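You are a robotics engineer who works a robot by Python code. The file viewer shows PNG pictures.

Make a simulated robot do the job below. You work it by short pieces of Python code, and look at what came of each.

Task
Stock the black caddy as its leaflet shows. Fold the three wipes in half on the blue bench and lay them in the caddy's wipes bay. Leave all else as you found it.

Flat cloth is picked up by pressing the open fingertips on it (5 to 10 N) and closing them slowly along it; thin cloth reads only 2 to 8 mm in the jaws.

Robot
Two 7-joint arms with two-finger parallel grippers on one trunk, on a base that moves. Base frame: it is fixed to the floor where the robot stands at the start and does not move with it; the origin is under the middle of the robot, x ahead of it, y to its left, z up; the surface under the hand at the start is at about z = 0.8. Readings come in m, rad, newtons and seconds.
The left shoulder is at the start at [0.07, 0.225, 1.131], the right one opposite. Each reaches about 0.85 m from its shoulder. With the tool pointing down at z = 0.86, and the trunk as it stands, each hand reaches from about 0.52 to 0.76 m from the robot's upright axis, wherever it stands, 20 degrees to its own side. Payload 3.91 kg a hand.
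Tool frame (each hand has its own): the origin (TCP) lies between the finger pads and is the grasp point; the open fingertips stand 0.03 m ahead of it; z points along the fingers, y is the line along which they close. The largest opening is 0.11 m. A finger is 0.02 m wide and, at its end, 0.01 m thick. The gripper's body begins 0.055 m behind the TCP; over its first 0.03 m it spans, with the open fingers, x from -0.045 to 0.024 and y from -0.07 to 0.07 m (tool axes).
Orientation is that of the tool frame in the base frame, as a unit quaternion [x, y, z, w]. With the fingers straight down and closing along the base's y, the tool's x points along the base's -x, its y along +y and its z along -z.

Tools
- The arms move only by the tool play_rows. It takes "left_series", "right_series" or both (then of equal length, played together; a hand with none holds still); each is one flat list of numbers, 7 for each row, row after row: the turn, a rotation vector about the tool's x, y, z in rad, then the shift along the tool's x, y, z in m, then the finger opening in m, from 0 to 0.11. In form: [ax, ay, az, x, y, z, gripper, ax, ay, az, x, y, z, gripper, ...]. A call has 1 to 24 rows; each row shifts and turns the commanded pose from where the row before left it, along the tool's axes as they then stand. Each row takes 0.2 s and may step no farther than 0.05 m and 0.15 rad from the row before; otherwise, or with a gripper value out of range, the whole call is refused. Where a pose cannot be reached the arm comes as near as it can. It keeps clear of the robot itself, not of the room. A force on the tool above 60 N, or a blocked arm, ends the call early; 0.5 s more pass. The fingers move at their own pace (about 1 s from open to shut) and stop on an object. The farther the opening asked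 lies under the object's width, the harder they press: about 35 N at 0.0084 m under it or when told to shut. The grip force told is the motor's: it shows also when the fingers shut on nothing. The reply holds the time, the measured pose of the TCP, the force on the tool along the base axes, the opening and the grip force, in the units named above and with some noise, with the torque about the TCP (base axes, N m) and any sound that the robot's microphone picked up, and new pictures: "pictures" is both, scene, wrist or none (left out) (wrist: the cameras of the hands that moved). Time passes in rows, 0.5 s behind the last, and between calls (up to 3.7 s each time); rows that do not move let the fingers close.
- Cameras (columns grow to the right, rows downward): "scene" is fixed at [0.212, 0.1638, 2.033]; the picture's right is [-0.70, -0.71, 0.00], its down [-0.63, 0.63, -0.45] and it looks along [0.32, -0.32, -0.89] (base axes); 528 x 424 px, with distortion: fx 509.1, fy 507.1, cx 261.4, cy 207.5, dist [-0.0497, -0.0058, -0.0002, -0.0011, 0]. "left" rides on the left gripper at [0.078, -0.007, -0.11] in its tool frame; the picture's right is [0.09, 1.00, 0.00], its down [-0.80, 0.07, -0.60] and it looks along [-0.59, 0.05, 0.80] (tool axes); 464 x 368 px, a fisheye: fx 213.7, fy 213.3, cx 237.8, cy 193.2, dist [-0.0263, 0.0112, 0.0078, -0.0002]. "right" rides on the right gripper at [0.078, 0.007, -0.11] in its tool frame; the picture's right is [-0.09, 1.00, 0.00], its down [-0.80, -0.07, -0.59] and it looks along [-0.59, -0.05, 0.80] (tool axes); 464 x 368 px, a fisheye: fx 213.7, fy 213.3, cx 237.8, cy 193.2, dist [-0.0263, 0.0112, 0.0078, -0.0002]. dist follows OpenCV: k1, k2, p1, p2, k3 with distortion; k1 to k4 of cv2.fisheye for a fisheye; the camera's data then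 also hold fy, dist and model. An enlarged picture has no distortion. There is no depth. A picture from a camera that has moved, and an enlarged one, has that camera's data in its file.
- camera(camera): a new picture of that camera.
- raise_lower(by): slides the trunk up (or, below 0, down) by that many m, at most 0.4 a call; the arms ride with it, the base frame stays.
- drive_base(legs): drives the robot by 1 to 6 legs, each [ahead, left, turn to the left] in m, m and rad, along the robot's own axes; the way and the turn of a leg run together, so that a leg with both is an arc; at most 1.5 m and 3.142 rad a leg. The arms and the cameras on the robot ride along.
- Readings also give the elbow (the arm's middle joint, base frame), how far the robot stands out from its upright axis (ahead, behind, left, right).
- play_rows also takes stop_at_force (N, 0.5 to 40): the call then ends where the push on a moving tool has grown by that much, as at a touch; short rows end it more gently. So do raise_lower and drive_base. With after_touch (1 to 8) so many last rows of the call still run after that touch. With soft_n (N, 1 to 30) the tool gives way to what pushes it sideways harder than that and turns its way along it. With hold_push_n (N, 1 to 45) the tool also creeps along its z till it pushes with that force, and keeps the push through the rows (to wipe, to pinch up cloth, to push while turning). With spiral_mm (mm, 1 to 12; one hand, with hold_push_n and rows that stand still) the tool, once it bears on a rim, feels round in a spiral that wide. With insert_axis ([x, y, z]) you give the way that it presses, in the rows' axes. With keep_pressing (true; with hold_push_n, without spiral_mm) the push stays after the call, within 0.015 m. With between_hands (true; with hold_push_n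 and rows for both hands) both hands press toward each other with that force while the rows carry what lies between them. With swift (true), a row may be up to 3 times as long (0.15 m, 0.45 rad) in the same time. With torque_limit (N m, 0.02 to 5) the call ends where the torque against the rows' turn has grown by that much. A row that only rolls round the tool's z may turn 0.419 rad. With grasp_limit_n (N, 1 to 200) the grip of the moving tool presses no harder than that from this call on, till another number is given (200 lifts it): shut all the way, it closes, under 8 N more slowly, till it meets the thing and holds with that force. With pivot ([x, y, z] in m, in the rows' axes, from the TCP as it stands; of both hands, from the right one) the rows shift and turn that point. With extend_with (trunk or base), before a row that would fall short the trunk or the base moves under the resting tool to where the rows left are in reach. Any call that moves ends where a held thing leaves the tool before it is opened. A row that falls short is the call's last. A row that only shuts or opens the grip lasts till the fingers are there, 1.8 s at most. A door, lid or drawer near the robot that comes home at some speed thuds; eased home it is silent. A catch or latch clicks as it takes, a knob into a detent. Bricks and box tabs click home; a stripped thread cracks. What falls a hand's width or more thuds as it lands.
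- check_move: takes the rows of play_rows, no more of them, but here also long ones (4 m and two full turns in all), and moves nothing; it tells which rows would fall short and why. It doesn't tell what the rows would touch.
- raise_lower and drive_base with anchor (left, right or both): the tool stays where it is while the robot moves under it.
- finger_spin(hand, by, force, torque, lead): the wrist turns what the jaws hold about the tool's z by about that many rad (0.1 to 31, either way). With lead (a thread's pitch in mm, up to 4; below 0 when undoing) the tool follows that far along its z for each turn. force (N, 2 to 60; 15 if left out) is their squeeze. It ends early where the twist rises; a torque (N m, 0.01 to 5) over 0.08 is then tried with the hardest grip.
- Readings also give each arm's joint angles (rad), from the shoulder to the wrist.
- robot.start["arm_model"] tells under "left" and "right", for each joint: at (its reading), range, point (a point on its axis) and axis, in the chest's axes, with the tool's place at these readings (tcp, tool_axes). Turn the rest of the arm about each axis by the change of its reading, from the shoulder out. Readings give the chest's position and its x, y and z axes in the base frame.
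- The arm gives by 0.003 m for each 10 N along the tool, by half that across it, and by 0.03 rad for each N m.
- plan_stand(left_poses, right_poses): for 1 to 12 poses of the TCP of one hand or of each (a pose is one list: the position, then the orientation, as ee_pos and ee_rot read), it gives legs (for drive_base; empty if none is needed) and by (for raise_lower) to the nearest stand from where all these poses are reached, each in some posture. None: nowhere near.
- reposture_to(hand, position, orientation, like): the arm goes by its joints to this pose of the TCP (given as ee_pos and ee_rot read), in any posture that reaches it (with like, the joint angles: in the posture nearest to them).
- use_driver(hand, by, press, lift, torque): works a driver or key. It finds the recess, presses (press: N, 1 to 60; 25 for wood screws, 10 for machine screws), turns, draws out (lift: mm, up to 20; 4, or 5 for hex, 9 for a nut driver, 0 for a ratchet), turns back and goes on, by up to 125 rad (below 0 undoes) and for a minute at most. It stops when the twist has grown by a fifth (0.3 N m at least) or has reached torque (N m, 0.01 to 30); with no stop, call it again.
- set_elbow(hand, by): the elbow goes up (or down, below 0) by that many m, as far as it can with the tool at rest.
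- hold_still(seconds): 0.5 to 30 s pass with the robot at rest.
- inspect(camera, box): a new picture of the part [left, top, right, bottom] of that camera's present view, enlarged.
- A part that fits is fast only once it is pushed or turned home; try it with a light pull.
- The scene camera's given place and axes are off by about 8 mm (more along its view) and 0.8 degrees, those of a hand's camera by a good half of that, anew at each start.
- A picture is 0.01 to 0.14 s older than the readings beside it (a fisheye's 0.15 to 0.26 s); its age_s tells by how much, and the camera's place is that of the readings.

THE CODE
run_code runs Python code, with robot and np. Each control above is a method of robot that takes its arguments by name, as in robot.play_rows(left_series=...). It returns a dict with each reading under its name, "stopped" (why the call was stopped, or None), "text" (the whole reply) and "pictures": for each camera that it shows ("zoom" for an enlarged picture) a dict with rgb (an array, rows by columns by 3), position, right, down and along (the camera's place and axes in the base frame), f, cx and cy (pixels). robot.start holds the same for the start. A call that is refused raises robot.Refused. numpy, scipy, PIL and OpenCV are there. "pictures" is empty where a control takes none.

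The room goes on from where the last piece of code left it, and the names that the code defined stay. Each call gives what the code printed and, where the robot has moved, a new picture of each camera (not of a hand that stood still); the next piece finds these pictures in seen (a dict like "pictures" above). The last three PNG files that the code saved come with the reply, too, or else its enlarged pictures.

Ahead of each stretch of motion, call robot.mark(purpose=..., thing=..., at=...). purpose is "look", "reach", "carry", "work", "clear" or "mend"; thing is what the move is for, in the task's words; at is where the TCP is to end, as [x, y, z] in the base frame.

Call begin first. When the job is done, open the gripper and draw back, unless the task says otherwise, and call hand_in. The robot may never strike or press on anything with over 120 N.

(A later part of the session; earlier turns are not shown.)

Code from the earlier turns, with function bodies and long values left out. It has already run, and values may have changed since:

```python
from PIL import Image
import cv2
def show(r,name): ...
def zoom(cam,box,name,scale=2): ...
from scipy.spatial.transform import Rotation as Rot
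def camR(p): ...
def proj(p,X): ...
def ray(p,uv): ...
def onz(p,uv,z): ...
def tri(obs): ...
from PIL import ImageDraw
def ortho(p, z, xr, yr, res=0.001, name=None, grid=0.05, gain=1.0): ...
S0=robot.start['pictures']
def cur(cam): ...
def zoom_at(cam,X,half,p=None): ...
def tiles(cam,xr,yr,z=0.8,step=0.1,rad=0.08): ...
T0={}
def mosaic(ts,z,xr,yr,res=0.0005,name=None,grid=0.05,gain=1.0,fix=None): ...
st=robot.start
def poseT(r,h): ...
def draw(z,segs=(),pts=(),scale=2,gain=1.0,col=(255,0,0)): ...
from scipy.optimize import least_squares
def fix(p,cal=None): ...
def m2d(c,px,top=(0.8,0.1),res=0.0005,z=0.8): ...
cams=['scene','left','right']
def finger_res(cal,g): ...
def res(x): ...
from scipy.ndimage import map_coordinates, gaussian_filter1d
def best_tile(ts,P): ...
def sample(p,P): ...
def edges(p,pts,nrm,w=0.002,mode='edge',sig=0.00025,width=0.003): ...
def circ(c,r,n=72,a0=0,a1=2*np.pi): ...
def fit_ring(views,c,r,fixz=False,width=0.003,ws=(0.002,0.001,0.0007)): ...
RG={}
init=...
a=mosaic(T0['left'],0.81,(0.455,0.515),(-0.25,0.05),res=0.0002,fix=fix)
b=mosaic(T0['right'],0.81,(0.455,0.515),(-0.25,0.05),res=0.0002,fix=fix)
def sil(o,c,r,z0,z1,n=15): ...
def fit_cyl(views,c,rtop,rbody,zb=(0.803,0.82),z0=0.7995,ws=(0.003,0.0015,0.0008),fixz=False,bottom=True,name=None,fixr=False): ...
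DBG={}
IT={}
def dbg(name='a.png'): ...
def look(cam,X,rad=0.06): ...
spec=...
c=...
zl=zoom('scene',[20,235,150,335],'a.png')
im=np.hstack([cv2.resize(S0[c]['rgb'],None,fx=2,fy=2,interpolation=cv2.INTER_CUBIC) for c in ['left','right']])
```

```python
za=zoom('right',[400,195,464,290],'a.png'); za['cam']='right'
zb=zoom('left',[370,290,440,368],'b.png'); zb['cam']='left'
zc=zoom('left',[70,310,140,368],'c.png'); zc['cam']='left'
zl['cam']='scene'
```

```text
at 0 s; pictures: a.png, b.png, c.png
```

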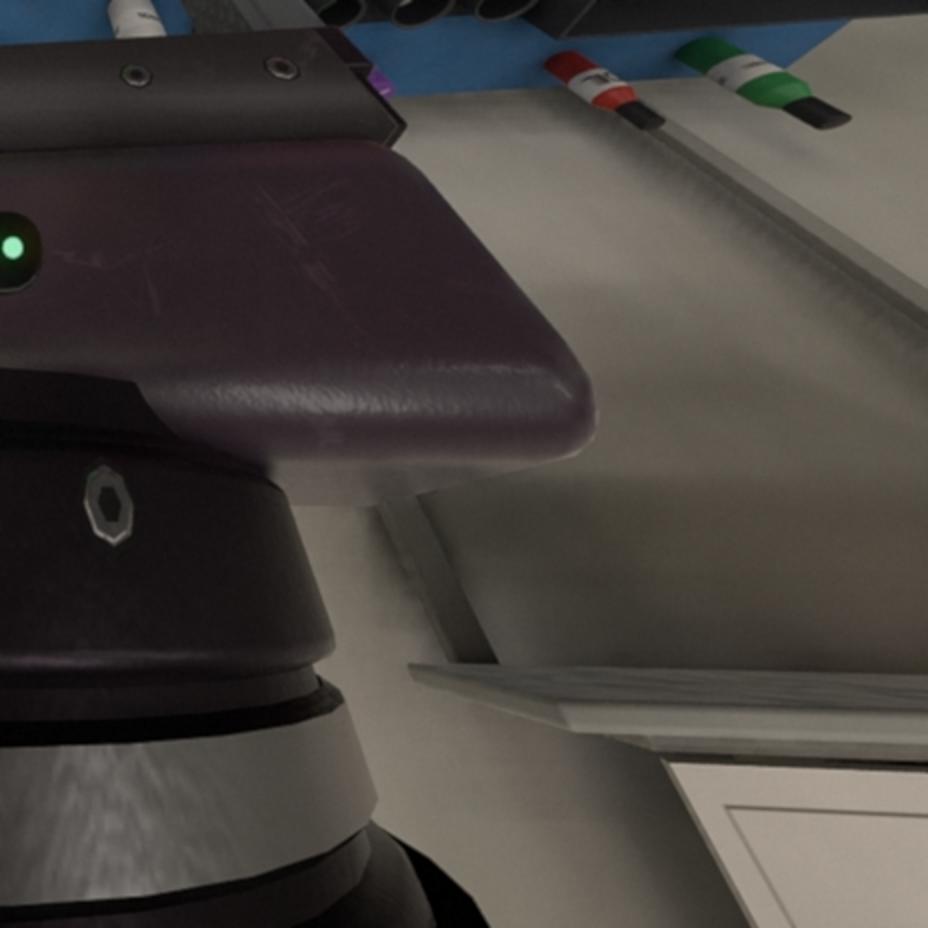

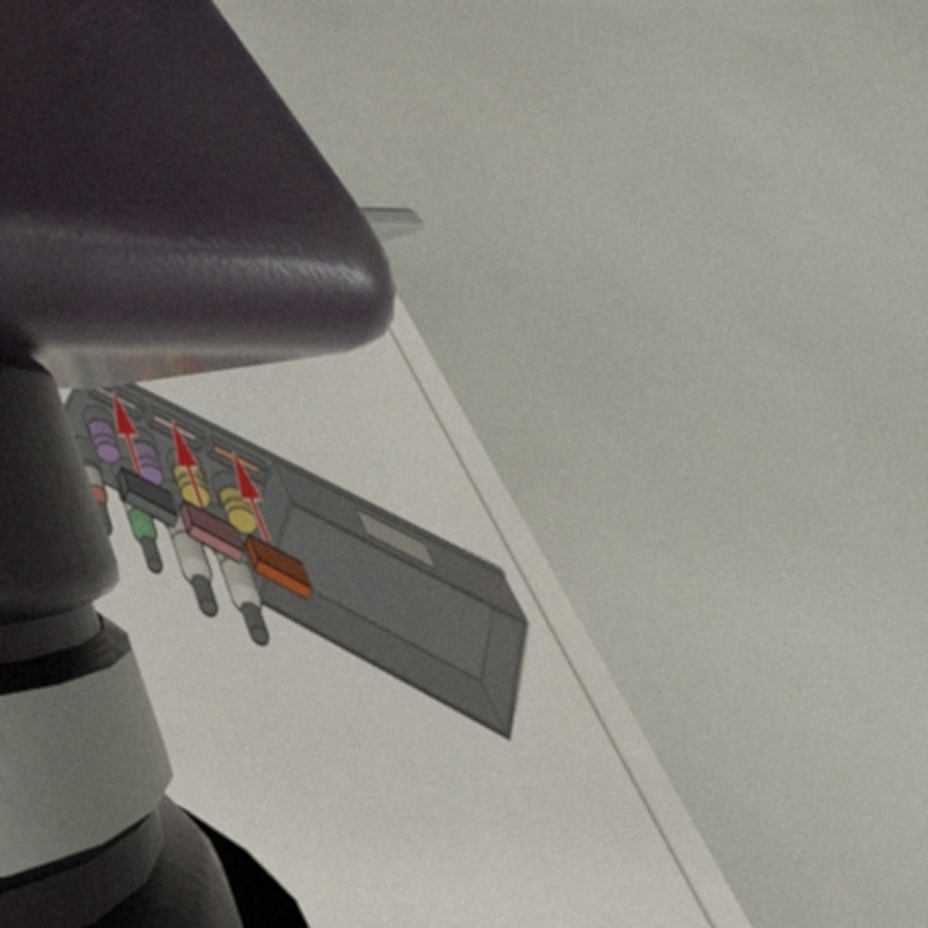

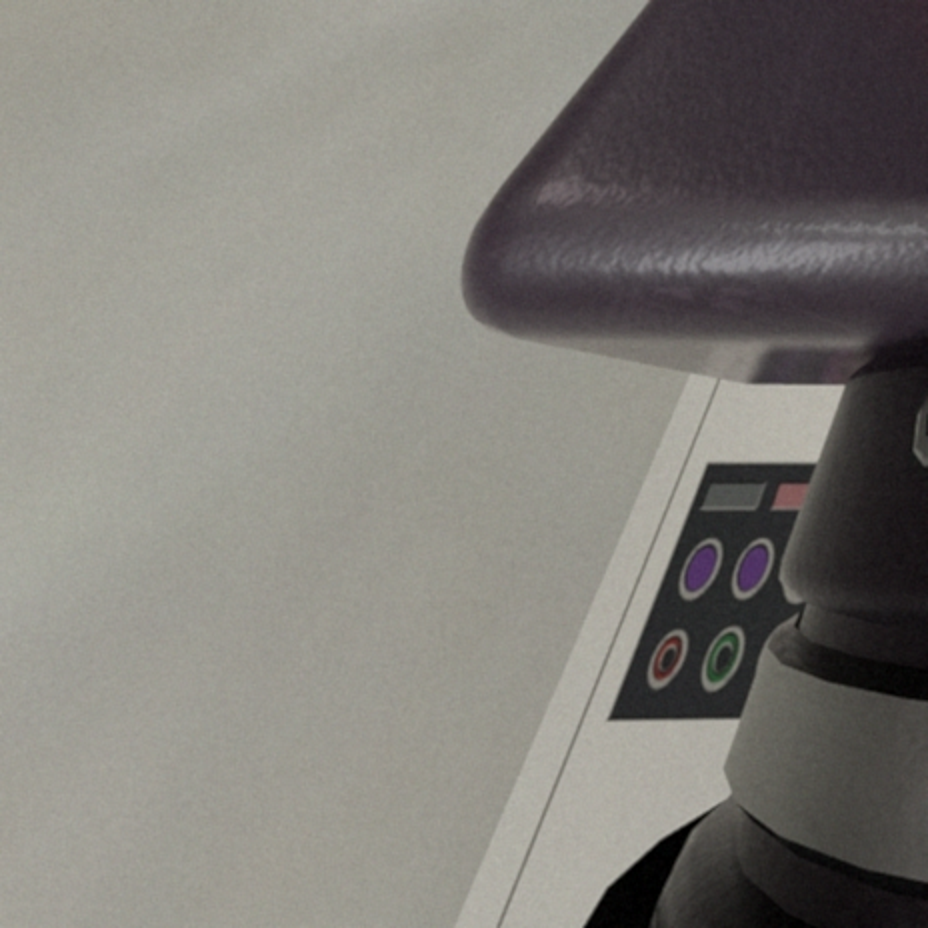

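```python
zr=zoom('scene',[170,100,290,230],'tmp.png'); zr['cam']='scene'
h2=lambda p:(np.array(p)+.5)/2-.5
print('ledge left front',tri([(fix(zl),h2((398,641))),(fix(zb),h2((421,222)))]))
print('leaflet right bottom',tri([(fix(zr),h2((610,383))),(fix(za),h2((665,760)))]))
print('ledge right front',tri([(fix(zr),h2((670,352))),(fix(za),h2((570,728)))]))
print('ledge right front b',tri([(fix(zr),h2((670,352))),(fix(za),h2((652,748)))]))
print('red cap',tri([(fix(zl),h2((853,462))),(fix(za),h2((654,124)))]))
print('green cap',tri([(fix(zl),h2((529,752))),(fix(za),h2((834,122)))]))
for z in (1.12,1.13,1.14,1.15,1.16): print(z,onz(fix(za),h2([(410,664),(555,702),(570,728),(450,660),(497,663)]),z).round(3).tolist(), onz(fix(zl),h2([(104,313)]),z))
import os; os.remove('tmp.png')
```

```text
ledge left front (array([0.6303, 0.2402, 1.1369]), [array([0.1, 2.1]), array([-1.1,  0.7])])
leaflet right bottom (array([ 0.6443, -0.2063,  1.1421]), [array([-0.2,  0.8]), array([-0.4,  0.8])])
ledge right front (array([ 0.642 , -0.2307,  1.1369]), [array([-0.1,  0.2]), array([-0.1,  0.2])])
ledge right front b (array([ 0.6345, -0.2211,  1.1426]), [array([-2.7, 11.4]), array([-6.1, 11.1])])
red cap (array([0.704 , 0.1341, 0.8719]), [array([0.2, 0.7]), array([-0.2,  0.2])])
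green cap (array([0.6972, 0.2527, 0.8812]), [array([0., 0.]), array([-0.,  0.])])
1.12 [[0.529, -0.32, 1.12], [0.477, -0.323, 1.12], [0.455, -0.335, 1.12], [0.541, -0.305, 1.12], [0.537, -0.297, 1.12]] [[0.754  0.2447 1.12  ]]
1.13 [[0.717, -0.242, 1.13], [0.611, -0.248, 1.13], [0.566, -0.273, 1.13], [0.742, -0.212, 1.13], [0.734, -0.196, 1.13]] [[0.7481 0.2439 1.13  ]]
1.14 [[0.905, -0.164, 1.14], [0.744, -0.174, 1.14], [0.677, -0.211, 1.14], [0.943, -0.119, 1.14], [0.93, -0.095, 1.14]] [[0.7422 0.243  1.14  ]]
1.15 [[1.093, -0.086, 1.15], [0.878, -0.099, 1.15], [0.788, -0.149, 1.15], [1.144, -0.027, 1.15], [1.126, 0.006, 1.15]] [[0.7363 0.2422 1.15  ]]
1.16 [[1.281, -0.008, 1.16], [1.012, -0.025, 1.16], [0.899, -0.087, 1.16], [1.345, 0.066, 1.16], [1.323, 0.107, 1.16]] [[0.7304 0.2413 1.16  ]]
at 0 s; pictures: 137_zoom.png
```

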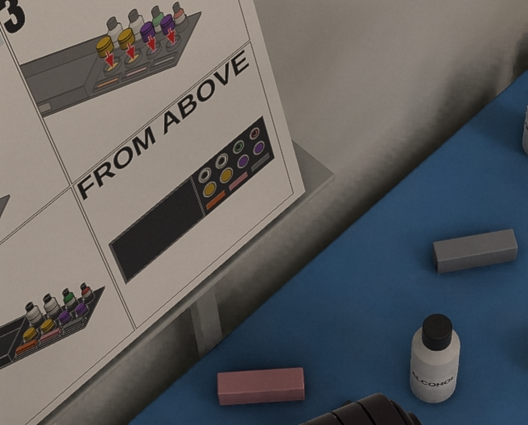

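```python
AM=robot.start['arm_model']
def fk(h,q,chest=None):
    m=AM[h]; R=np.eye(3); t=np.zeros(3); pts=[];axs=[]
    for i in range(7):
        a=np.array(m['axis'][i]); a=a/np.linalg.norm(a); p=np.array(m['point'][i])
        pts.append(R@p+t); axs.append(R@a)
        Ri=Rot.from_rotvec(a*(q[i]-m['at'][i])).as_matrix(); t=R@(p-Ri@p)+t; R=R@Ri
    P=R@np.array(m['tcp'])+t; Rt=R@np.array(m['tool_axes']).T
    cp,cR=chest or CH
    return cp+cR@P,cR@Rt,cp+np.array(pts)@cR.T,np.array(axs)@cR.T
CH=(np.array(st['chest position']),np.array(st['chest axes']).T)
for h in ['left','right']: 
    P,R,pts,ax=fk(h,st[h+'_joint angles']); print(h,P,st[h+'_ee_pos'],pts[3],st[h+'_elbow'])
R0=np.diag([-1.,1,-1])
def ori(yaw=0,tilt=0,roll=0):
    # yaw about base z; tilt: fingers point ahead by so many degrees; roll: fingers point to the left
    return (Rot.from_euler('z',yaw,degrees=True)*Rot.from_euler('y',-tilt,degrees=True)*Rot.from_euler('x',roll,degrees=True)).as_matrix()@R0
print(ori(0,20)[:,2],ori(0,0,20)[:,2])
def rel(P0,R0_,P1,R1,g): return list(Rot.from_matrix(R0_.T@R1).as_rotvec())+list(R0_.T@(P1-P0))+[g]
def chk(h,wps,start=None):
    P,R=start or poseT(st,h); rows=[]
    for p,r in wps: rows+=rel(P,R,np.array(p),r,0.05); P,R=np.array(p),r
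    r=robot.check_move(**{h+'_series':[float(v) for v in rows]}); return r
r=chk('left',[((0.52,0.2,0.96),ori(0,25)),((0.697,0.253,0.87),ori(0,25))]); print(r)
r=chk('right',[((0.697,-0.5375,0.88),ori(-20,25))]); print(r)
r=chk('right',[((0.3926,-0.274,0.85),ori(0,0))]); print(r)
r=chk('right',[((0.9,-0.274,0.85),ori(40,30))]); print(r)
```

```text
left [ 0.4371 -0.0529  1.0838] [0.4404, -0.0551, 1.0822] [0.1966 0.1751 1.3988] [0.197, 0.175, 1.399]
right [ 0.4146 -0.4023  1.0049] [0.4187, -0.4042, 1.0032] [ 0.1259 -0.447   1.3255] [0.126, -0.447, 1.326]
[ 0.342   0.     -0.9397] [ 0.      0.342  -0.9397]
{'stopped': None, 'text': 'left hand would fall short: row 1, 2 (row 1: joint 3, 7 at its end (1 is at the shoulder); short by 0.134 m and 0.192 rad; another posture of the arm reaches the last pose; with extend_with the robot looks for a place from which the rows are in reach)', 'left hand would fall short': 'row 1, 2 (row 1: joint 3, 7 at its end (1 is at the shoulder); short by 0.134 m and 0.192 rad; another posture of the arm reaches the last pose; with extend_with the robot looks for a place from which the rows are in reach)', 'pictures': {}}
{'stopped': None, 'text': 'right hand would fall short: row 1 (row 1: joint 1, 2 at its end (1 is at the shoulder); short by 0.016 m and 0.017 rad; another posture of the arm reaches the last pose; with extend_with the robot looks for a place from which the rows are in reach)', 'right hand would fall short': 'row 1 (row 1: joint 1, 2 at its end (1 is at the shoulder); short by 0.016 m and 0.017 rad; another posture of the arm reaches the last pose; with extend_with the robot looks for a place from which the rows are in reach)', 'pictures': {}}
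{'stopped': None, 'text': 'every row is in reach', 'every row is in reach': '', 'pictures': {}}
{'stopped': None, 'text': 'right hand would fall short: row 1 (row 1: joint 1, 2 at its end (1 is at the shoulder); short by 0.244 m and 0.401 rad; no clear posture reaches the last pose from here; it does with the base 0.2 m ahead and 0.0 to the left; with extend_with the robot looks for a place from which the rows are in reach)', 'right hand would fall short': 'row 1 (row 1: joint 1, 2 at its end (1 is at the shoulder); short by 0.244 m and 0.401 rad; no clear posture reaches the last pose from here; it does with the base 0.2 m ahead and 0.0 to the left; with extend_with the robot looks for a place from which the rows are in reach)', 'pictures': {}}
at 0 s; pictures: scene
```

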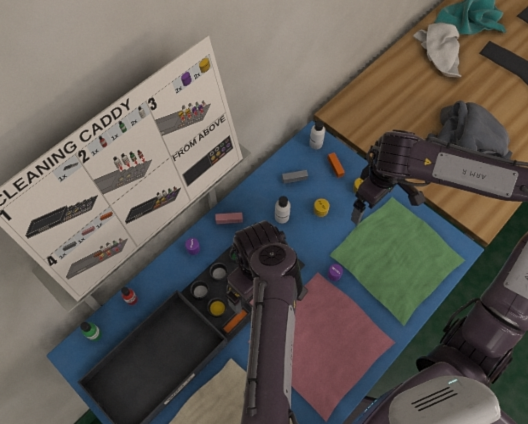

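```python
def rotb(a,th):
    K=np.array([[0,-a[2],a[1]],[a[2],0,-a[0]],[-a[1],a[0],0]])
    return np.eye(3)+np.sin(th)[:,None,None]*K+(1-np.cos(th))[:,None,None]*(K@K)
def fkb(h,Q,chest=None):
    m=AM[h]; n=len(Q); cp,cR=chest or CH; R=np.tile(cR,(n,1,1)); t=np.tile(cp,(n,1)); pts=[];axs=[]
    for i in range(7):
        a=np.array(m['axis'][i]); a=a/np.linalg.norm(a); p=np.array(m['point'][i])
        pts.append(R@p+t); axs.append(R@a)
        Ri=rotb(a,Q[:,i]-m['at'][i]); t=np.einsum('nij,nj->ni',R,p-Ri@p)+t; R=R@Ri
    return R@np.array(m['tcp'])+t,R@np.array(m['tool_axes']).T,np.stack(pts,1),np.stack(axs,1)
LIM=np.array(AM['left']['range'])
def ikb(h,P,R,Q,chest=None,it=60,margin=0.03):
    Q=Q.copy()
    for k in range(it):
        p,r,pts,ax=fkb(h,Q,chest); ep=P-p; er=Rot.from_matrix(R@r.transpose(0,2,1)).as_rotvec()
        e=np.concatenate([ep,0.25*er],1)
        J=np.concatenate([np.cross(ax,p[:,None]-pts),0.25*ax],2).transpose(0,2,1)
        for rep in range(2):
            dq=np.einsum('nji,nj->ni',J,np.linalg.solve(J@J.transpose(0,2,1)+1e-4*np.eye(6),e[...,None])[...,0])
            if rep==0:
                bl=((Q<=LIM[:,0]+margin+1e-9)&(dq<0))|((Q>=LIM[:,1]-margin-1e-9)&(dq>0)); J=J*(~bl)[:,None,:]
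        dq*=np.minimum(1,0.4/np.maximum(np.abs(dq).max(1),1e-9))[:,None]
        Q=np.clip(Q+dq,LIM[:,0]+margin,LIM[:,1]-margin)
        if np.abs(e).max()<1e-5: break
    return Q,np.linalg.norm(e,axis=1)
def spheres(h,Q,chest=None):
    p,r,pts,ax=fkb(h,Q,chest); S=[];rad=[]
    for s in np.linspace(0,1,6): S.append(pts[:,1]*(1-s)+pts[:,3]*s); rad.append(0.06)
    for s in np.linspace(0,1,8): S.append(pts[:,3]*(1-s)+pts[:,4]*s); rad.append(0.048)
    for s in(-1,1): S.append(pts[:,4]+s*0.02*ax[:,4]); rad.append(0.048)
    for s in(-1,1): S.append(pts[:,5]+s*0.02*ax[:,5]); rad.append(0.045)
    S.append(pts[:,6]); rad.append(0.045)
    return np.stack(S,1),np.array(rad)
def boxd(S,lo,hi): return np.linalg.norm(np.maximum(np.maximum(np.array(lo)-S,S-np.array(hi)),0),axis=-1)
def shelf_clear(h,Q,chest=None):
    S,rad=spheres(h,Q,chest); S=S.copy(); S[...,0]+=0.0255*S[...,1]
    return (boxd(S,(0.636,-0.232,1.127),(0.80,0.241,1.5))-rad).min(1)
rng=np.random.default_rng(0)
def survey(h,P,R,chest=None,n=400,pr=True,tag=''):
    Q=rng.uniform(LIM[:,0],LIM[:,1],(n,7)); Q,e=ikb(h,np.array(P),R,Q,chest); Q=Q[e<3e-4]
    if pr:
        print(tag,h,P,len(Q))
        cl=shelf_clear(h,Q,chest) if len(Q) else None
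        if len(Q):
            el=fkb(h,Q,chest)[2][:,3]
            for nm,m in (('A up J3~0',(Q[:,1]>1.4)&(np.abs(Q[:,2])<1.6)),('B J3 big',(np.abs(Q[:,2])>=1.6)),('C down',(Q[:,1]<=1.4)&(np.abs(Q[:,2])<1.6))):
                if m.any(): print('    ',nm,m.sum(),'lo',Q[m].min(0).round(2),'hi',Q[m].max(0).round(2),'clr %.3f..%.3f'%(cl[m].min(),cl[m].max()),'elz %.2f..%.2f'%(el[m,2].min(),el[m,2].max()))
    return Q
for tilt in (20,35):
    print('TILT',tilt)
    survey('left',(0.697,0.253,0.87),ori(0,tilt),tag='green')
    survey('left',(0.703,0.134,0.87),ori(-10,tilt),tag='red')
    survey('left',(0.602,-0.196,0.90),ori(-35,tilt),tag='R')
    survey('right',(0.697,-0.5375,0.88),ori(-20,tilt),tag='w2')
    survey('right',(0.601,-0.297,0.88),ori(0,tilt),tag='w1')
    survey('right',(0.597,0.0,0.91),ori(10,tilt),tag='W1')
```

```text
TILT 20
green left (0.697, 0.253, 0.87) 174
     B J3 big 44 lo [ 1.59 -0.35 -2.44  0.94 -1.19 -0.07 -2.62] hi [1.96 0.52 2.54 1.12 0.97 0.4  2.44] clr -0.024..-0.010 elz 1.14..1.23
     C down 130 lo [ 0.77 -0.37 -1.57  0.81 -1.42 -1.62 -1.8 ] hi [ 1.55  0.52  0.99  1.2   1.42 -0.14  1.95] clr -0.029..0.036 elz 0.93..1.13
red left (0.703, 0.134, 0.87) 166
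     B J3 big 30 lo [ 1.59  0.12 -2.54  0.84 -1.19 -0.05  1.97] hi [ 1.94  0.27 -1.68  1.05 -0.62  0.46  2.56] clr -0.040..-0.014 elz 1.14..1.22
     C down 136 lo [ 0.8  -0.37 -1.54  0.72 -1.36 -1.59 -1.4 ] hi [ 1.54  0.28  0.25  1.13  1.32 -0.15  1.9 ] clr -0.040..0.033 elz 0.94..1.12
R left (0.602, -0.196, 0.9) 0
w2 right (0.697, -0.5375, 0.88) 133
     C down 133 lo [ 1.07  0.33 -0.31  0.06 -0.81 -1.4  -0.97] hi [ 1.46  0.58  0.51  0.63  0.81 -0.98  0.69] clr 0.171..0.230 elz 1.02..1.12
w1 right (0.601, -0.297, 0.88) 236
     A up J3~0 44 lo [-1.12  2.33  0.46  1.57 -0.96  0.07  2.33] hi [-0.9   2.54  0.89  1.62 -0.64  0.23  2.54] clr 0.079..0.081 elz 1.21..1.27
     B J3 big 58 lo [ 1.6  -0.37 -2.53  1.5  -1.26 -0.18 -2.86] hi [2.18 0.91 2.54 1.61 0.79 0.21 2.46] clr 0.078..0.096 elz 1.13..1.28
     C down 134 lo [ 0.5  -0.2  -1.6   1.45 -1.44 -1.98 -1.03] hi [ 1.59  0.91  0.67  1.66  1.3  -0.18  2.13] clr 0.078..0.099 elz 0.88..1.13
W1 right (0.597, 0.0, 0.91) 148
     B J3 big 30 lo [ 1.66 -0.04 -2.44  1.27 -1.37 -0.19  2.46] hi [ 2.19  0.2  -1.6   1.45 -0.65  0.37  2.96] clr 0.051..0.064 elz 1.16..1.29
     C down 118 lo [ 0.63 -0.37 -1.57  1.25 -1.44 -1.98 -0.64] hi [ 1.64  0.2  -0.05  1.5   1.3  -0.21  2.45] clr 0.045..0.065 elz 0.91..1.15
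TILT 35
green left (0.697, 0.253, 0.87) 192
     B J3 big 33 lo [ 1.53 -0.37 -2.52  1.3  -0.93 -0.31 -2.68] hi [2.01 0.73 2.53 1.38 0.56 0.01 2.54] clr 0.028..0.039 elz 1.12..1.24
     C down 159 lo [ 0.59 -0.37 -1.51  1.24 -1.14 -1.39 -1.41] hi [ 1.45  0.73  0.43  1.41  1.1  -0.37  1.99] clr 0.041..0.067 elz 0.89..1.10
red left (0.703, 0.134, 0.87) 190
     B J3 big 25 lo [ 1.51  0.26 -2.5   1.23 -0.95 -0.33  2.02] hi [ 1.98  0.51 -1.61  1.32 -0.49  0.06  2.6 ] clr 0.015..0.026 elz 1.11..1.23
     C down 165 lo [ 0.62 -0.37 -1.54  1.18 -1.11 -1.37 -1.07] hi [ 1.47  0.51  0.09  1.35  0.91 -0.36  1.98] clr 0.015..0.063 elz 0.90..1.10
R left (0.602, -0.196, 0.9) 176
     B J3 big 27 lo [ 1.58 -0.36 -2.35  0.98 -1.   -0.27  2.05] hi [ 2.01 -0.18 -1.62  1.12 -0.5   0.21  2.72] clr 0.077..0.100 elz 1.13..1.24
     C down 149 lo [ 0.78 -0.37 -1.59  0.94 -1.09 -1.32  0.55] hi [ 1.56 -0.17 -0.56  1.13 -0.45 -0.3   2.03] clr 0.062..0.083 elz 0.95..1.13
w2 right (0.697, -0.5375, 0.88) 189
     B J3 big 28 lo [ 1.53  0.08 -2.52  0.77 -0.89 -0.27 -2.8 ] hi [1.9  0.9  2.54 0.94 0.96 0.27 2.33] clr 0.177..0.216 elz 1.12..1.21
     C down 161 lo [ 0.81  0.07 -1.59  0.75 -0.99 -1.26 -1.92] hi [ 1.51  0.9   1.51  0.99  0.99 -0.13  1.79] clr 0.165..0.242 elz 0.95..1.12
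w1 right (0.601, -0.297, 0.88) 236
     A up J3~0 57 lo [-1.12  2.17  0.28  1.78 -0.76 -0.24  2.3 ] hi [-0.8   2.54  0.87  1.81 -0.37 -0.09  2.62] clr 0.125..0.128 elz 1.20..1.29
     B J3 big 32 lo [ 1.55 -0.37 -2.52  1.74 -0.98 -0.38 -2.9 ] hi [ 2.19  1.08  2.54  1.79  0.63 -0.17  2.41] clr 0.124..0.128 elz 1.13..1.28
     C down 147 lo [ 0.35 -0.08 -1.55  1.65 -1.44 -1.58 -1.42] hi [ 1.48  1.08  0.5   1.82  1.44 -0.4   2.11] clr 0.123..0.144 elz 0.86..1.12
W1 right (0.597, 0.0, 0.91) 169
     B J3 big 35 lo [ 1.65  0.07 -2.34  1.54 -1.19 -0.45  2.56] hi [ 2.16  0.32 -1.65  1.63 -0.7  -0.06  2.97] clr 0.094..0.112 elz 1.15..1.29
     C down 134 lo [ 0.53 -0.17 -1.59  1.48 -1.43 -1.62 -0.8 ] hi [ 1.6   0.33 -0.25  1.68  1.43 -0.49  2.53] clr 0.077..0.112 elz 0.88..1.14
at 0 s; pictures: none, as the robot has not moved
```

```python
P,R=poseT(st,'right')
z=fix(look('scene',P+R@np.array([0.02,0,-0.1]),0.14))
def boxs(lo,hi):
    c=np.array([[x,y,zz] for x in (lo[0],hi[0]) for y in (lo[1],hi[1]) for zz in (lo[2],hi[2])])
    return [c[[i,j]] for i in range(8) for j in range(i) if bin(i^j).count('1')==1]
segs=[P+s@R.T for s in boxs((-0.045,-0.07,-0.085),(0.024,0.07,-0.055))+boxs((0.063,-0.013,-0.13),(0.103,0.027,-0.10))]
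draw(z,segs,[P,P+R@np.array([0.078,0.007,-0.11]),P+R@np.array([0,0,-0.19])],gain=2).save('a.png')
a=robot.inspect(camera='scene',box=[340,110,528,260])['pictures']['zoom']['rgb']
Image.fromarray(np.clip(a*2.0,0,255).astype(np.uint8)).resize((1056,850)).save('b.png')
a=robot.inspect(camera='scene',box=[330,230,528,424])['pictures']['zoom']['rgb']
Image.fromarray(np.clip(a*2.0,0,255).astype(np.uint8)).resize((1056,850)).save('c.png')
```

```text
at 0 s; pictures: a.png, b.png, c.png
```

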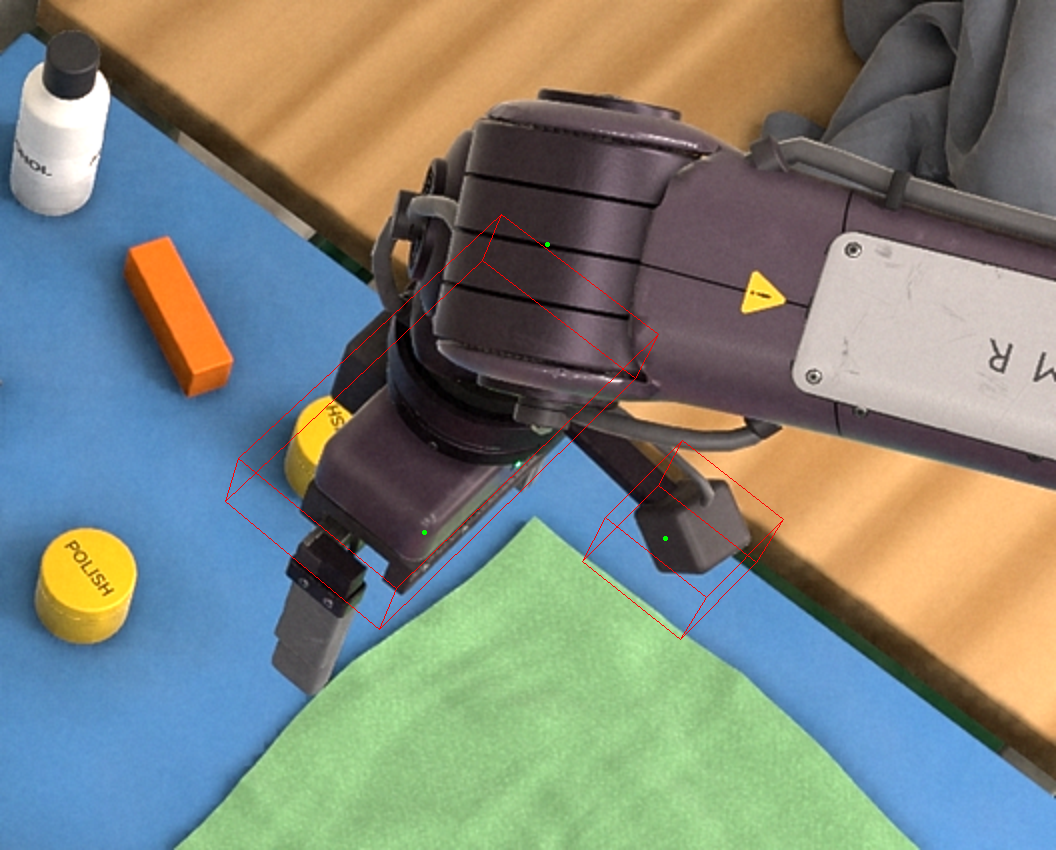

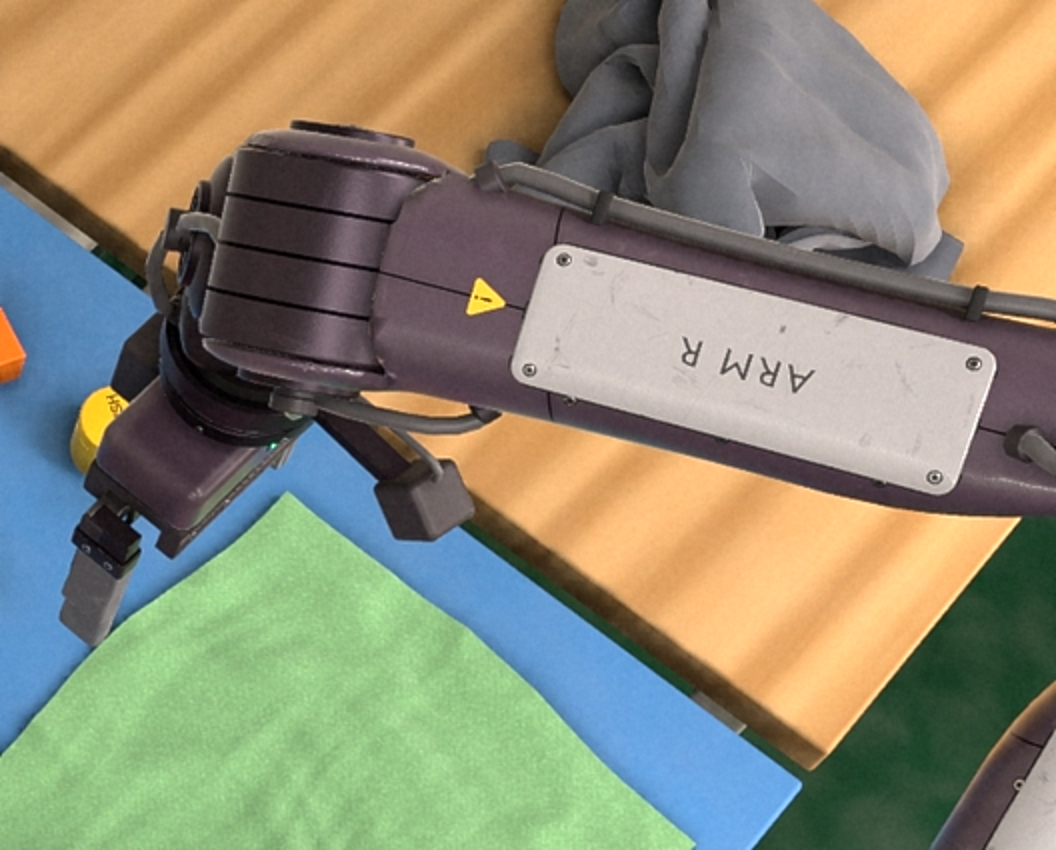

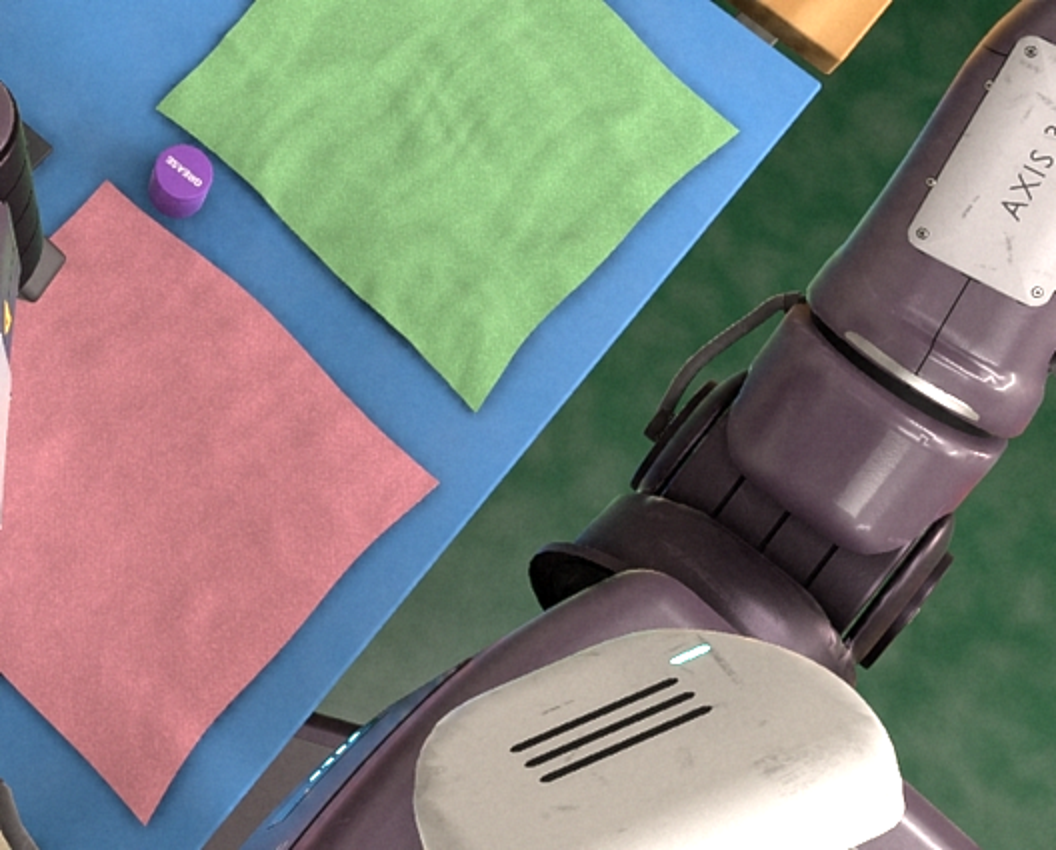

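```python
from scipy.spatial.transform import Slerp
BZ=0.7995; CY=np.radians(1.5)
def surf(lo,hi,d=0.006):
    g=[np.linspace(lo[i],hi[i],max(2,int((hi[i]-lo[i])/d)+1)) for i in range(3)]
    X=np.stack(np.meshgrid(*g,indexing='ij'),-1).reshape(-1,3)
    return X[(np.isclose(X,lo)|np.isclose(X,hi)).any(1)]
BODY=np.vstack([surf((-0.045,-0.07,-0.085),(0.024,0.07,-0.055),0.01),surf((-0.045,-0.075,-0.12),(0.035,0.075,-0.085),0.012),surf((0.068,-0.022,-0.138),(0.103,0.022,-0.102),0.01),surf((0.03,-0.012,-0.145),(0.08,0.012,-0.125),0.012)])
def hand_pts(g):
    F=np.vstack([surf((-.01,g/2,0.0),(.01,g/2+.0105,.03),0.004),surf((-.011,g/2,-0.055),(.011,g/2+.018,0.002),0.006)])
    return np.vstack([F,F*[1,-1,1],BODY])
OBS={}
def cylo(c,r,z1,z0=BZ): return ('c',np.array(c[:2],float),r,z0,z1)
def boxo(c,ang,hl,hw,z1,z0=BZ): return ('b',np.array(c[:2],float),ang,hl,hw,z0,z1)
def bottle(c,r,H,rc,z0=BZ): return [cylo(c,r,z0+0.74*H),cylo(c,rc,z0+H)]
DIM=dict(red=(0.014,0.074,0.0088),green=(0.016,0.084,0.01),w1=(0.019,0.096,0.012),w2=(0.019,0.096,0.012),y1=(0.0202,0.027),y2=(0.0202,0.027),p1=(0.017,0.0315),p2=(0.017,0.0315))
def setobs(k,c,z0=BZ):
    d=DIM[k]; OBS[k]=bottle(c,*d,z0=z0) if len(d)==3 else [cylo(c,d[0],z0+d[1])]
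for k in DIM: setobs(k,IT[k])
BAR=dict(pink=[0.6952,-0.1910,np.radians(49.8)],grey=[0.6612,-0.4092,np.radians(55.9)],orange=[0.6058,-0.5207,np.radians(-23.3)])
for k,b in BAR.items(): OBS[k]=[boxo(b,b[2],0.035,0.0098,0.8168)]
for k,(c,r) in RG.items(): OBS['ring'+k]=[cylo(c,r+0.0015,0.8246 if c[0]>0.57 else 0.8143)]
SL=dict(orange=np.array([0.4816,-0.0128]),pink=np.array([0.4842,-0.102]),grey=np.array([0.4864,-0.1912]))
for k,c in SL.items(): OBS['slot'+k]=[boxo(c,np.pi/2+CY,0.039,0.014,0.810)]
OBS['bay']=[boxo((0.545,0.0375),CY,0.085,0.003,0.841),boxo((0.537,0.338),CY,0.085,0.003,0.841),boxo((0.6235,0.19),CY,0.003,0.153,0.841),boxo((0.458,0.186),CY,0.003,0.153,0.841)]
OBS['bench']=[boxo((0.45,-0.3),CY,0.305,0.67,BZ,0.7)]
OBS['wall']=[boxo((0.86,0),CY,0.1,1.5,2,0)]
OBS['shelf']=[boxo((0.72,0.005),CY,0.084,0.236,1.5,1.127)]
def odist(o,X):
    if o[0]=='c': a=np.hypot(*(X[:,:2]-o[1]).T)-o[2]; z0,z1=o[3:]
    else:
        d=X[:,:2]-o[1]; c,s=np.cos(o[2]),np.sin(o[2]); u=np.abs(d[:,0]*c+d[:,1]*s)-o[3]; v=np.abs(-d[:,0]*s+d[:,1]*c)-o[4]
        a=np.hypot(np.maximum(u,0),np.maximum(v,0))+np.minimum(np.maximum(u,v),0); z0,z1=o[5:]
    b=np.maximum(X[:,2]-z1,z0-X[:,2])
    return np.hypot(np.maximum(a,0),np.maximum(b,0))+np.minimum(np.maximum(a,b),0)
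HELD={'left':None,'right':None}
def clearance(poses,held=None,skip=(),lim=0.025):
    out={}
    for i,(P,R,g) in enumerate(poses):
        for tag,X in (('hand',hand_pts(g)),('load',held)):
            if X is None: continue
            X=P+X@R.T
            for k,os_ in OBS.items():
                if k in skip: continue
                d=min(odist(o,X).min() for o in os_)
                if d<lim and d<out.get((tag,k),(9,))[0]: out[tag,k]=(round(float(d),4),i)
    return out
def grasp_pose(c,hg,zg,R,z0=BZ): return np.array([c[0],c[1],z0+hg])-zg*R[:,2]
Rr=ori(-10,35); Pg=grasp_pose(IT['red'],0.043,0.017,Rr); pre=Pg-0.11*Rr[:,2]
print(Pg,pre,clearance([(Pg,Rr,0.05)]))
Q=survey('left',pre,Rr); el=fkb('left',Q)[2][:,3]
q0=np.array(st['left_joint angles'])
for zt in (0.97,1.02,1.07,1.12):
    m=np.where(el[:,1]>0.2)[0]; i=m[np.argmin(np.abs(el[m,2]-zt))]; q=Q[i]
    Qs=q0+np.linspace(0,1,11)[:,None]*(q-q0); p,r,pts,ax=fkb('left',Qs)
    print(q.round(2),el[i],'shelf',shelf_clear('left',Qs).min().round(3)); print(p.round(2).T)
```

```text
[0.6937 0.136  0.8564] [0.6315 0.1469 0.9465] {('hand', 'red'): (0.011, 0)}
 left [0.6315 0.1469 0.9465] 219
     A up J3~0 44 lo [-1.12  2.52  1.02  1.67 -0.9  -0.13  2.44] hi [-1.09  2.54  1.06  1.67 -0.87 -0.11  2.46] clr 0.057..0.057 elz 1.23..1.24
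     B J3 big 26 lo [ 1.7   0.4  -2.54  1.62 -1.13 -0.31  2.27] hi [ 2.3   0.7  -1.63  1.71 -0.56  0.04  2.69] clr 0.054..0.059 elz 1.16..1.31
     C down 149 lo [ 0.53 -0.29 -1.57  1.55 -1.44 -1.79 -1.09] hi [ 1.66  0.7   0.34  1.74  1.44 -0.34  2.24] clr 0.048..0.059 elz 0.88..1.15
[ 0.75  0.07 -0.49  1.55  1.44 -1.79 -1.09] [0.2876 0.2372 0.9236] shelf 0.028
[[ 0.44  0.4   0.35  0.31  0.32  0.39  0.5   0.61  0.67  0.67  0.63]
 [-0.05 -0.17 -0.28 -0.34 -0.35 -0.29 -0.19 -0.07  0.04  0.11  0.15]
 [ 1.08  1.05  1.08  1.17  1.29  1.39  1.42  1.36  1.23  1.08  0.95]]
[ 1.23  0.61 -0.94  1.55 -1.44 -0.65  2.05] [0.3149 0.3828 1.0565] shelf 0.047
[[ 0.44  0.44  0.45  0.46  0.48  0.51  0.54  0.57  0.6   0.62  0.63]
 [-0.05 -0.09 -0.12 -0.14 -0.15 -0.13 -0.11 -0.06 -0.01  0.07  0.15]
 [ 1.08  1.06  1.06  1.05  1.06  1.06  1.05  1.04  1.01  0.98  0.95]]
[ 1.28  0.63 -1.03  1.56 -1.4  -0.6   2.08] [0.3147 0.3886 1.0695] shelf 0.047
[[ 0.44  0.44  0.45  0.46  0.48  0.51  0.54  0.58  0.6   0.62  0.63]
 [-0.05 -0.09 -0.12 -0.13 -0.14 -0.12 -0.1  -0.06 -0.    0.07  0.15]
 [ 1.08  1.07  1.06  1.05  1.05  1.05  1.05  1.03  1.01  0.98  0.95]]
[ 1.51  0.69 -1.37  1.6  -1.25 -0.43  2.18] [0.3129 0.4019 1.1211] shelf 0.048
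[[ 0.44  0.45  0.46  0.48  0.5   0.53  0.56  0.58  0.61  0.62  0.63]
 [-0.05 -0.08 -0.09 -0.1  -0.1  -0.09 -0.06 -0.03  0.02  0.08  0.15]
 [ 1.08  1.07  1.06  1.06  1.05  1.04  1.04  1.02  1.    0.97  0.95]]
at 0 s; pictures: none, as the robot has not moved
```

```python
def pick_posture(h,P,R,elz,chest=None,side=None):
    Q=survey(h,P,R,chest,n=600,pr=False); el=fkb(h,Q,chest)[2][:,3]; s=1 if h=='left' else -1
    m=np.where((s*Q[:,2]*0==0)&(Q[:,2]<-0.3)&(Q[:,4]<0)&(Q[:,1]<1.4))[0]
    i=m[np.argmin(np.abs(el[m,2]-elz))]; return Q[i],el[i]
def jpath(h,q0,q,g=0.11,chest=None):
    Qs=q0+np.linspace(0,1,25)[:,None]*(q-q0); p,r,pts,ax=fkb(h,Qs,chest)
    print('shelf',shelf_clear(h,Qs,chest).min().round(3),clearance([(a,b,g) for a,b in zip(p,r)],lim=0.08)); print(p[::3].round(2).T); print('elbow',pts[::3,3].round(2).T)
Rr=ori(-10,38)
Pg=grasp_pose(IT['red'],0.043,0.017,Rr)
via=np.array([0.58,0.15,0.95])
q,el=pick_posture('left',via,Rr,1.14); print(q,el); jpath('left',q0,q)
qL=q
```

```text
[ 1.5978  0.8307 -1.4831  1.877  -1.2128 -0.4453  2.3472] [0.2868 0.4331 1.1384]
shelf 0.097 {('hand', 'shelf'): (0.0461, 14)}
[[ 0.44  0.45  0.46  0.48  0.5   0.53  0.55  0.57  0.58]
 [-0.05 -0.07 -0.08 -0.08 -0.06 -0.03  0.02  0.08  0.15]
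 [ 1.08  1.06  1.05  1.04  1.02  1.01  0.99  0.97  0.95]]
elbow [[0.2  0.23 0.27 0.29 0.31 0.32 0.32 0.31 0.29]
 [0.18 0.21 0.24 0.28 0.31 0.34 0.38 0.41 0.43]
 [1.4  1.38 1.36 1.32 1.29 1.25 1.21 1.17 1.14]]
at 0 s; pictures: none, as the robot has not moved
```

```python
via=np.array([0.57,0.15,0.95])
robot.mark(purpose='reach',thing='red bottle',at=[float(v) for v in Pg])
r=robot.reposture_to(hand='left',position=via.tolist(),orientation=Rot.from_matrix(Rr).as_quat().tolist(),like=qL.tolist())
print(r['text']); last=r
P,R=poseT(r,'left'); print(P-via,Rot.from_matrix(R@Rr.T).as_rotvec())
```

```text
time: 6.8
left_ee_pos: [0.5705, 0.1502, 0.9497]
left_ee_rot: [0.083, 0.942, -0.027, 0.324]
left_wrist_force: [-0.6, -2.3, -0.5]
left_ft_torque: [0.07, -0.12, 0.18]
left_gripper_width: 0.11
left_finger_force: 0.1
left_joint angles: [1.559, 0.85, -1.428, 1.929, -1.257, -0.471, 2.37]
left_elbow: [0.283, 0.437, 1.132]
right_ee_pos: [0.4189, -0.4039, 1.0033]
right_ee_rot: [0.001, 1.0, 0.001, -0.001]
right_wrist_force: [-3.1, -1.4, -0.6]
right_ft_torque: [0.12, -0.34, -0.04]
right_gripper_width: 0.11
right_finger_force: 0.0
right_joint angles: [-0.182, 2.297, 0.138, 1.906, -1.204, 0.632, 2.15]
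right_elbow: [0.126, -0.448, 1.326]
trunk travel left (down, up): [-0.626, 0.314]
robot x, y, heading: [-0.0016, -0.0006, 0.003]
stands out: [0.61, 0.26, 0.51, 0.53]
chest position: [0.0042, -0.0008, 1.1315]
chest axes: [[1.0, 0.0, -0.0037], [0.0, 1.0, 0.0007], [0.0037, -0.0007, 1.0]]
[ 0.0005  0.0002 -0.0003] [ 0.003   0.0004 -0.0002]
at 7 s; pictures: scene, left
```

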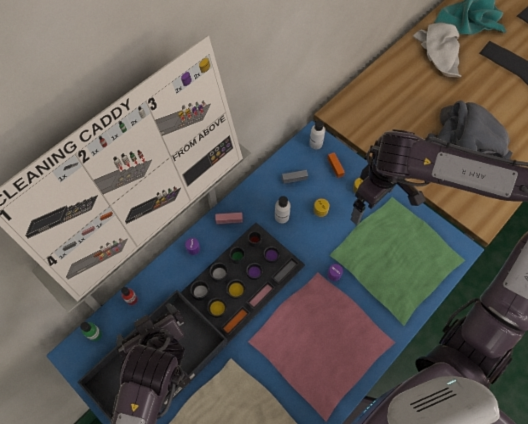

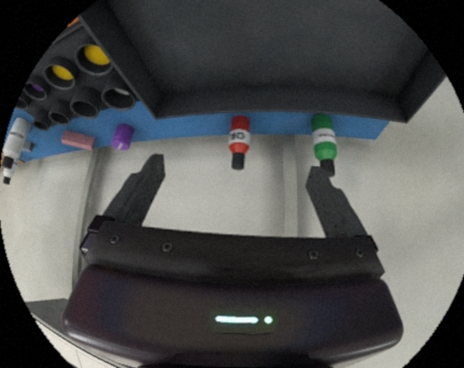

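```python
from scipy.sparse import lil_matrix
EO=[]  # edge observations: (view id, object, kind, rays in camera axes)
VW={}
MOD={}
for k,(c,r_) in RG.items(): MOD['ring'+k]=np.r_[c,r_]
for k,x in IT.items(): MOD[k]=x.copy()
def addobs(vid,p,obj,kind,Q):
    q=fix(p); VW.setdefault(vid,{k:p[k] for k in('position','right','down','along','cam')})
    d=(Q-q['position'])@camR(q); d/=np.linalg.norm(d,axis=1)[:,None]
    EO[:]=[e for e in EO if e[:3]!=(vid,obj,kind)]
    if len(d)>3: EO.append((vid,obj,kind,d))
def raw_tile(ts,P):
    b=None;bs=-9
    for t in ts:
        p,s=best_tile([t],P)
        if p is not None and s>bs: b,bs=t,s
    return b
def thumb(p,segs,pts,name,sz=300):
    I=draw(p,segs,pts,gain=1.8,scale=2); uv=proj(p,np.vstack(segs))*2; cc=(uv.min(0)+uv.max(0))/2; hh=(uv.max(0)-uv.min(0)).max()/2+25
    I=I.crop((int(cc[0]-hh),int(cc[1]-hh),int(cc[0]+hh),int(cc[1]+hh))).resize((sz,sz)); ImageDraw.Draw(I).text((3,3),name,fill=(255,255,0)); DBG[name]=np.array(I)
def obs_ring(vid,ts,k,w=0.0012):
    x=MOD['ring'+k]; c,r_,e=fit_ring([ts],x[:3],x[3],fixz=True,ws=(w,0.0008))
    P,N=circ(c,r_,48); t=raw_tile(ts,P); p=fix(t); Q,S,d=edges(p,P,N,0.0007,'ridge'); m=(S>0.4*np.median(S))&(np.abs(d)<0.0006)
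    addobs(vid,t,'ring'+k,'ring',Q[m]); thumb(p,[circ(x[:3],x[3])[0]],Q[m],vid+k); return c-x[:3]
def obs_cyl(vid,ts,k,bottom=True,top=True,zb=None,w=0.002):
    x0=MOD[k]; H=x0[2]-BZ; zb=zb or (BZ+0.004,BZ+0.62*H)
    x,e=fit_cyl([ts],x0[:3],x0[3],x0[4],zb=zb,ws=(w,0.001),fixz=True,fixr=True,bottom=bottom)
    o=fix(ts[0])['position']; a=np.arctan2(x[1]-o[1],x[0]-o[0])
    parts=[('sil',)+sil(o,x,x[4],*zb,n=10)]
    if top: parts.append(('top',)+circ(x[:3],x[3],24,a-1.3,a+1.3))
    if bottom: parts.append(('bot',)+circ([x[0],x[1],BZ],x[4],20,a+np.pi/2+.2,a+3*np.pi/2-.2))
    t=raw_tile(ts,np.vstack([q[1] for q in parts])); p=fix(t); pts=[]
    for kind,P,N in parts:
        Q,S,d=edges(p,P,N,0.0012); m=(S>0.3*np.median(S))&(np.abs(d)<0.0011); addobs(vid,t,k,kind,Q[m]); pts+=list(Q[m])
    thumb(p,[circ(x0[:3],x0[3])[0],circ([x0[0],x0[1],BZ],x0[4])[0]],pts,vid+k); return x[:2]-x0[:2]
for c in cams:
    for k in RG:
        if c=='scene' or (c=='right' and k=='R') or (c=='left' and k=='R'): continue
        obs_ring(c+'0',T0[c],k)
DBG.clear()
for k in RG: print(k,obs_ring('scene0',[look('scene',MOD['ring'+k][:3],0.06)],k,w=0.002)*1000)
for k in IT:
    if k=='y2': continue
    print(k,obs_cyl('scene0',[look('scene',MOD[k][:3]*[1,1,.5]+[0,0,.4],0.07)],k)*1000)
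dbg('a.png')
for k in ['y1','y2','p2','p1','w1']: obs_cyl('left0',T0['left'],k)
for k in ['y1','y2','p2']: obs_cyl('right0',T0['right'],k)
for k in ['red','green']: print('L1',k,obs_cyl('left1',[look('left',MOD[k][:3]*[1,1,.5]+[0,0,.4],0.05)],k,bottom=False,zb=(0.82,0.848))*1000)
print(obs_cyl('left1',[look('left',MOD['p1'][:3]*[1,1,.5]+[0,0,.4],0.04)],'p1')*1000)
for k in ['Y1','W1','Y2','W2']: print(k,obs_ring('left1',[look('left',MOD['ring'+k][:3],0.035)],k,w=0.002)*1000)
dbg('b.png')
```

```text
W1 [-0.069   0.0182  0.    ]
W2 [-0.0121  0.1159  0.    ]
G [ 0.1767 -0.0923  0.    ]
R [ 0.1953 -0.0751  0.    ]
Y1 [-0.0501 -0.0157  0.    ]
Y2 [-0.1432  0.1794  0.    ]
P1 [ 0.1088 -0.0181  0.    ]
P2 [-0.0947 -0.0822  0.    ]
y1 [-0.2139  0.0332]
p2 [-0.3163  0.3616]
p1 [0.17   0.0226]
w1 [ 0.2075 -0.2146]
w2 [-0.0499 -0.0665]
red [ 0.0028 -0.005 ]
green [0.0216 0.0048]
L1 red [ 4.0189 -1.4938]
L1 green [ 1.5201 -0.1651]
[-0.2265  0.4102]
Y1 [-1.0839  0.204   0.    ]
W1 [1.1469 1.4107 0.    ]
Y2 [-0.8408 -1.1788  0.    ]
W2 [-1.5586 -0.3337  0.    ]
at 7 s; pictures: a.png, b.png
```

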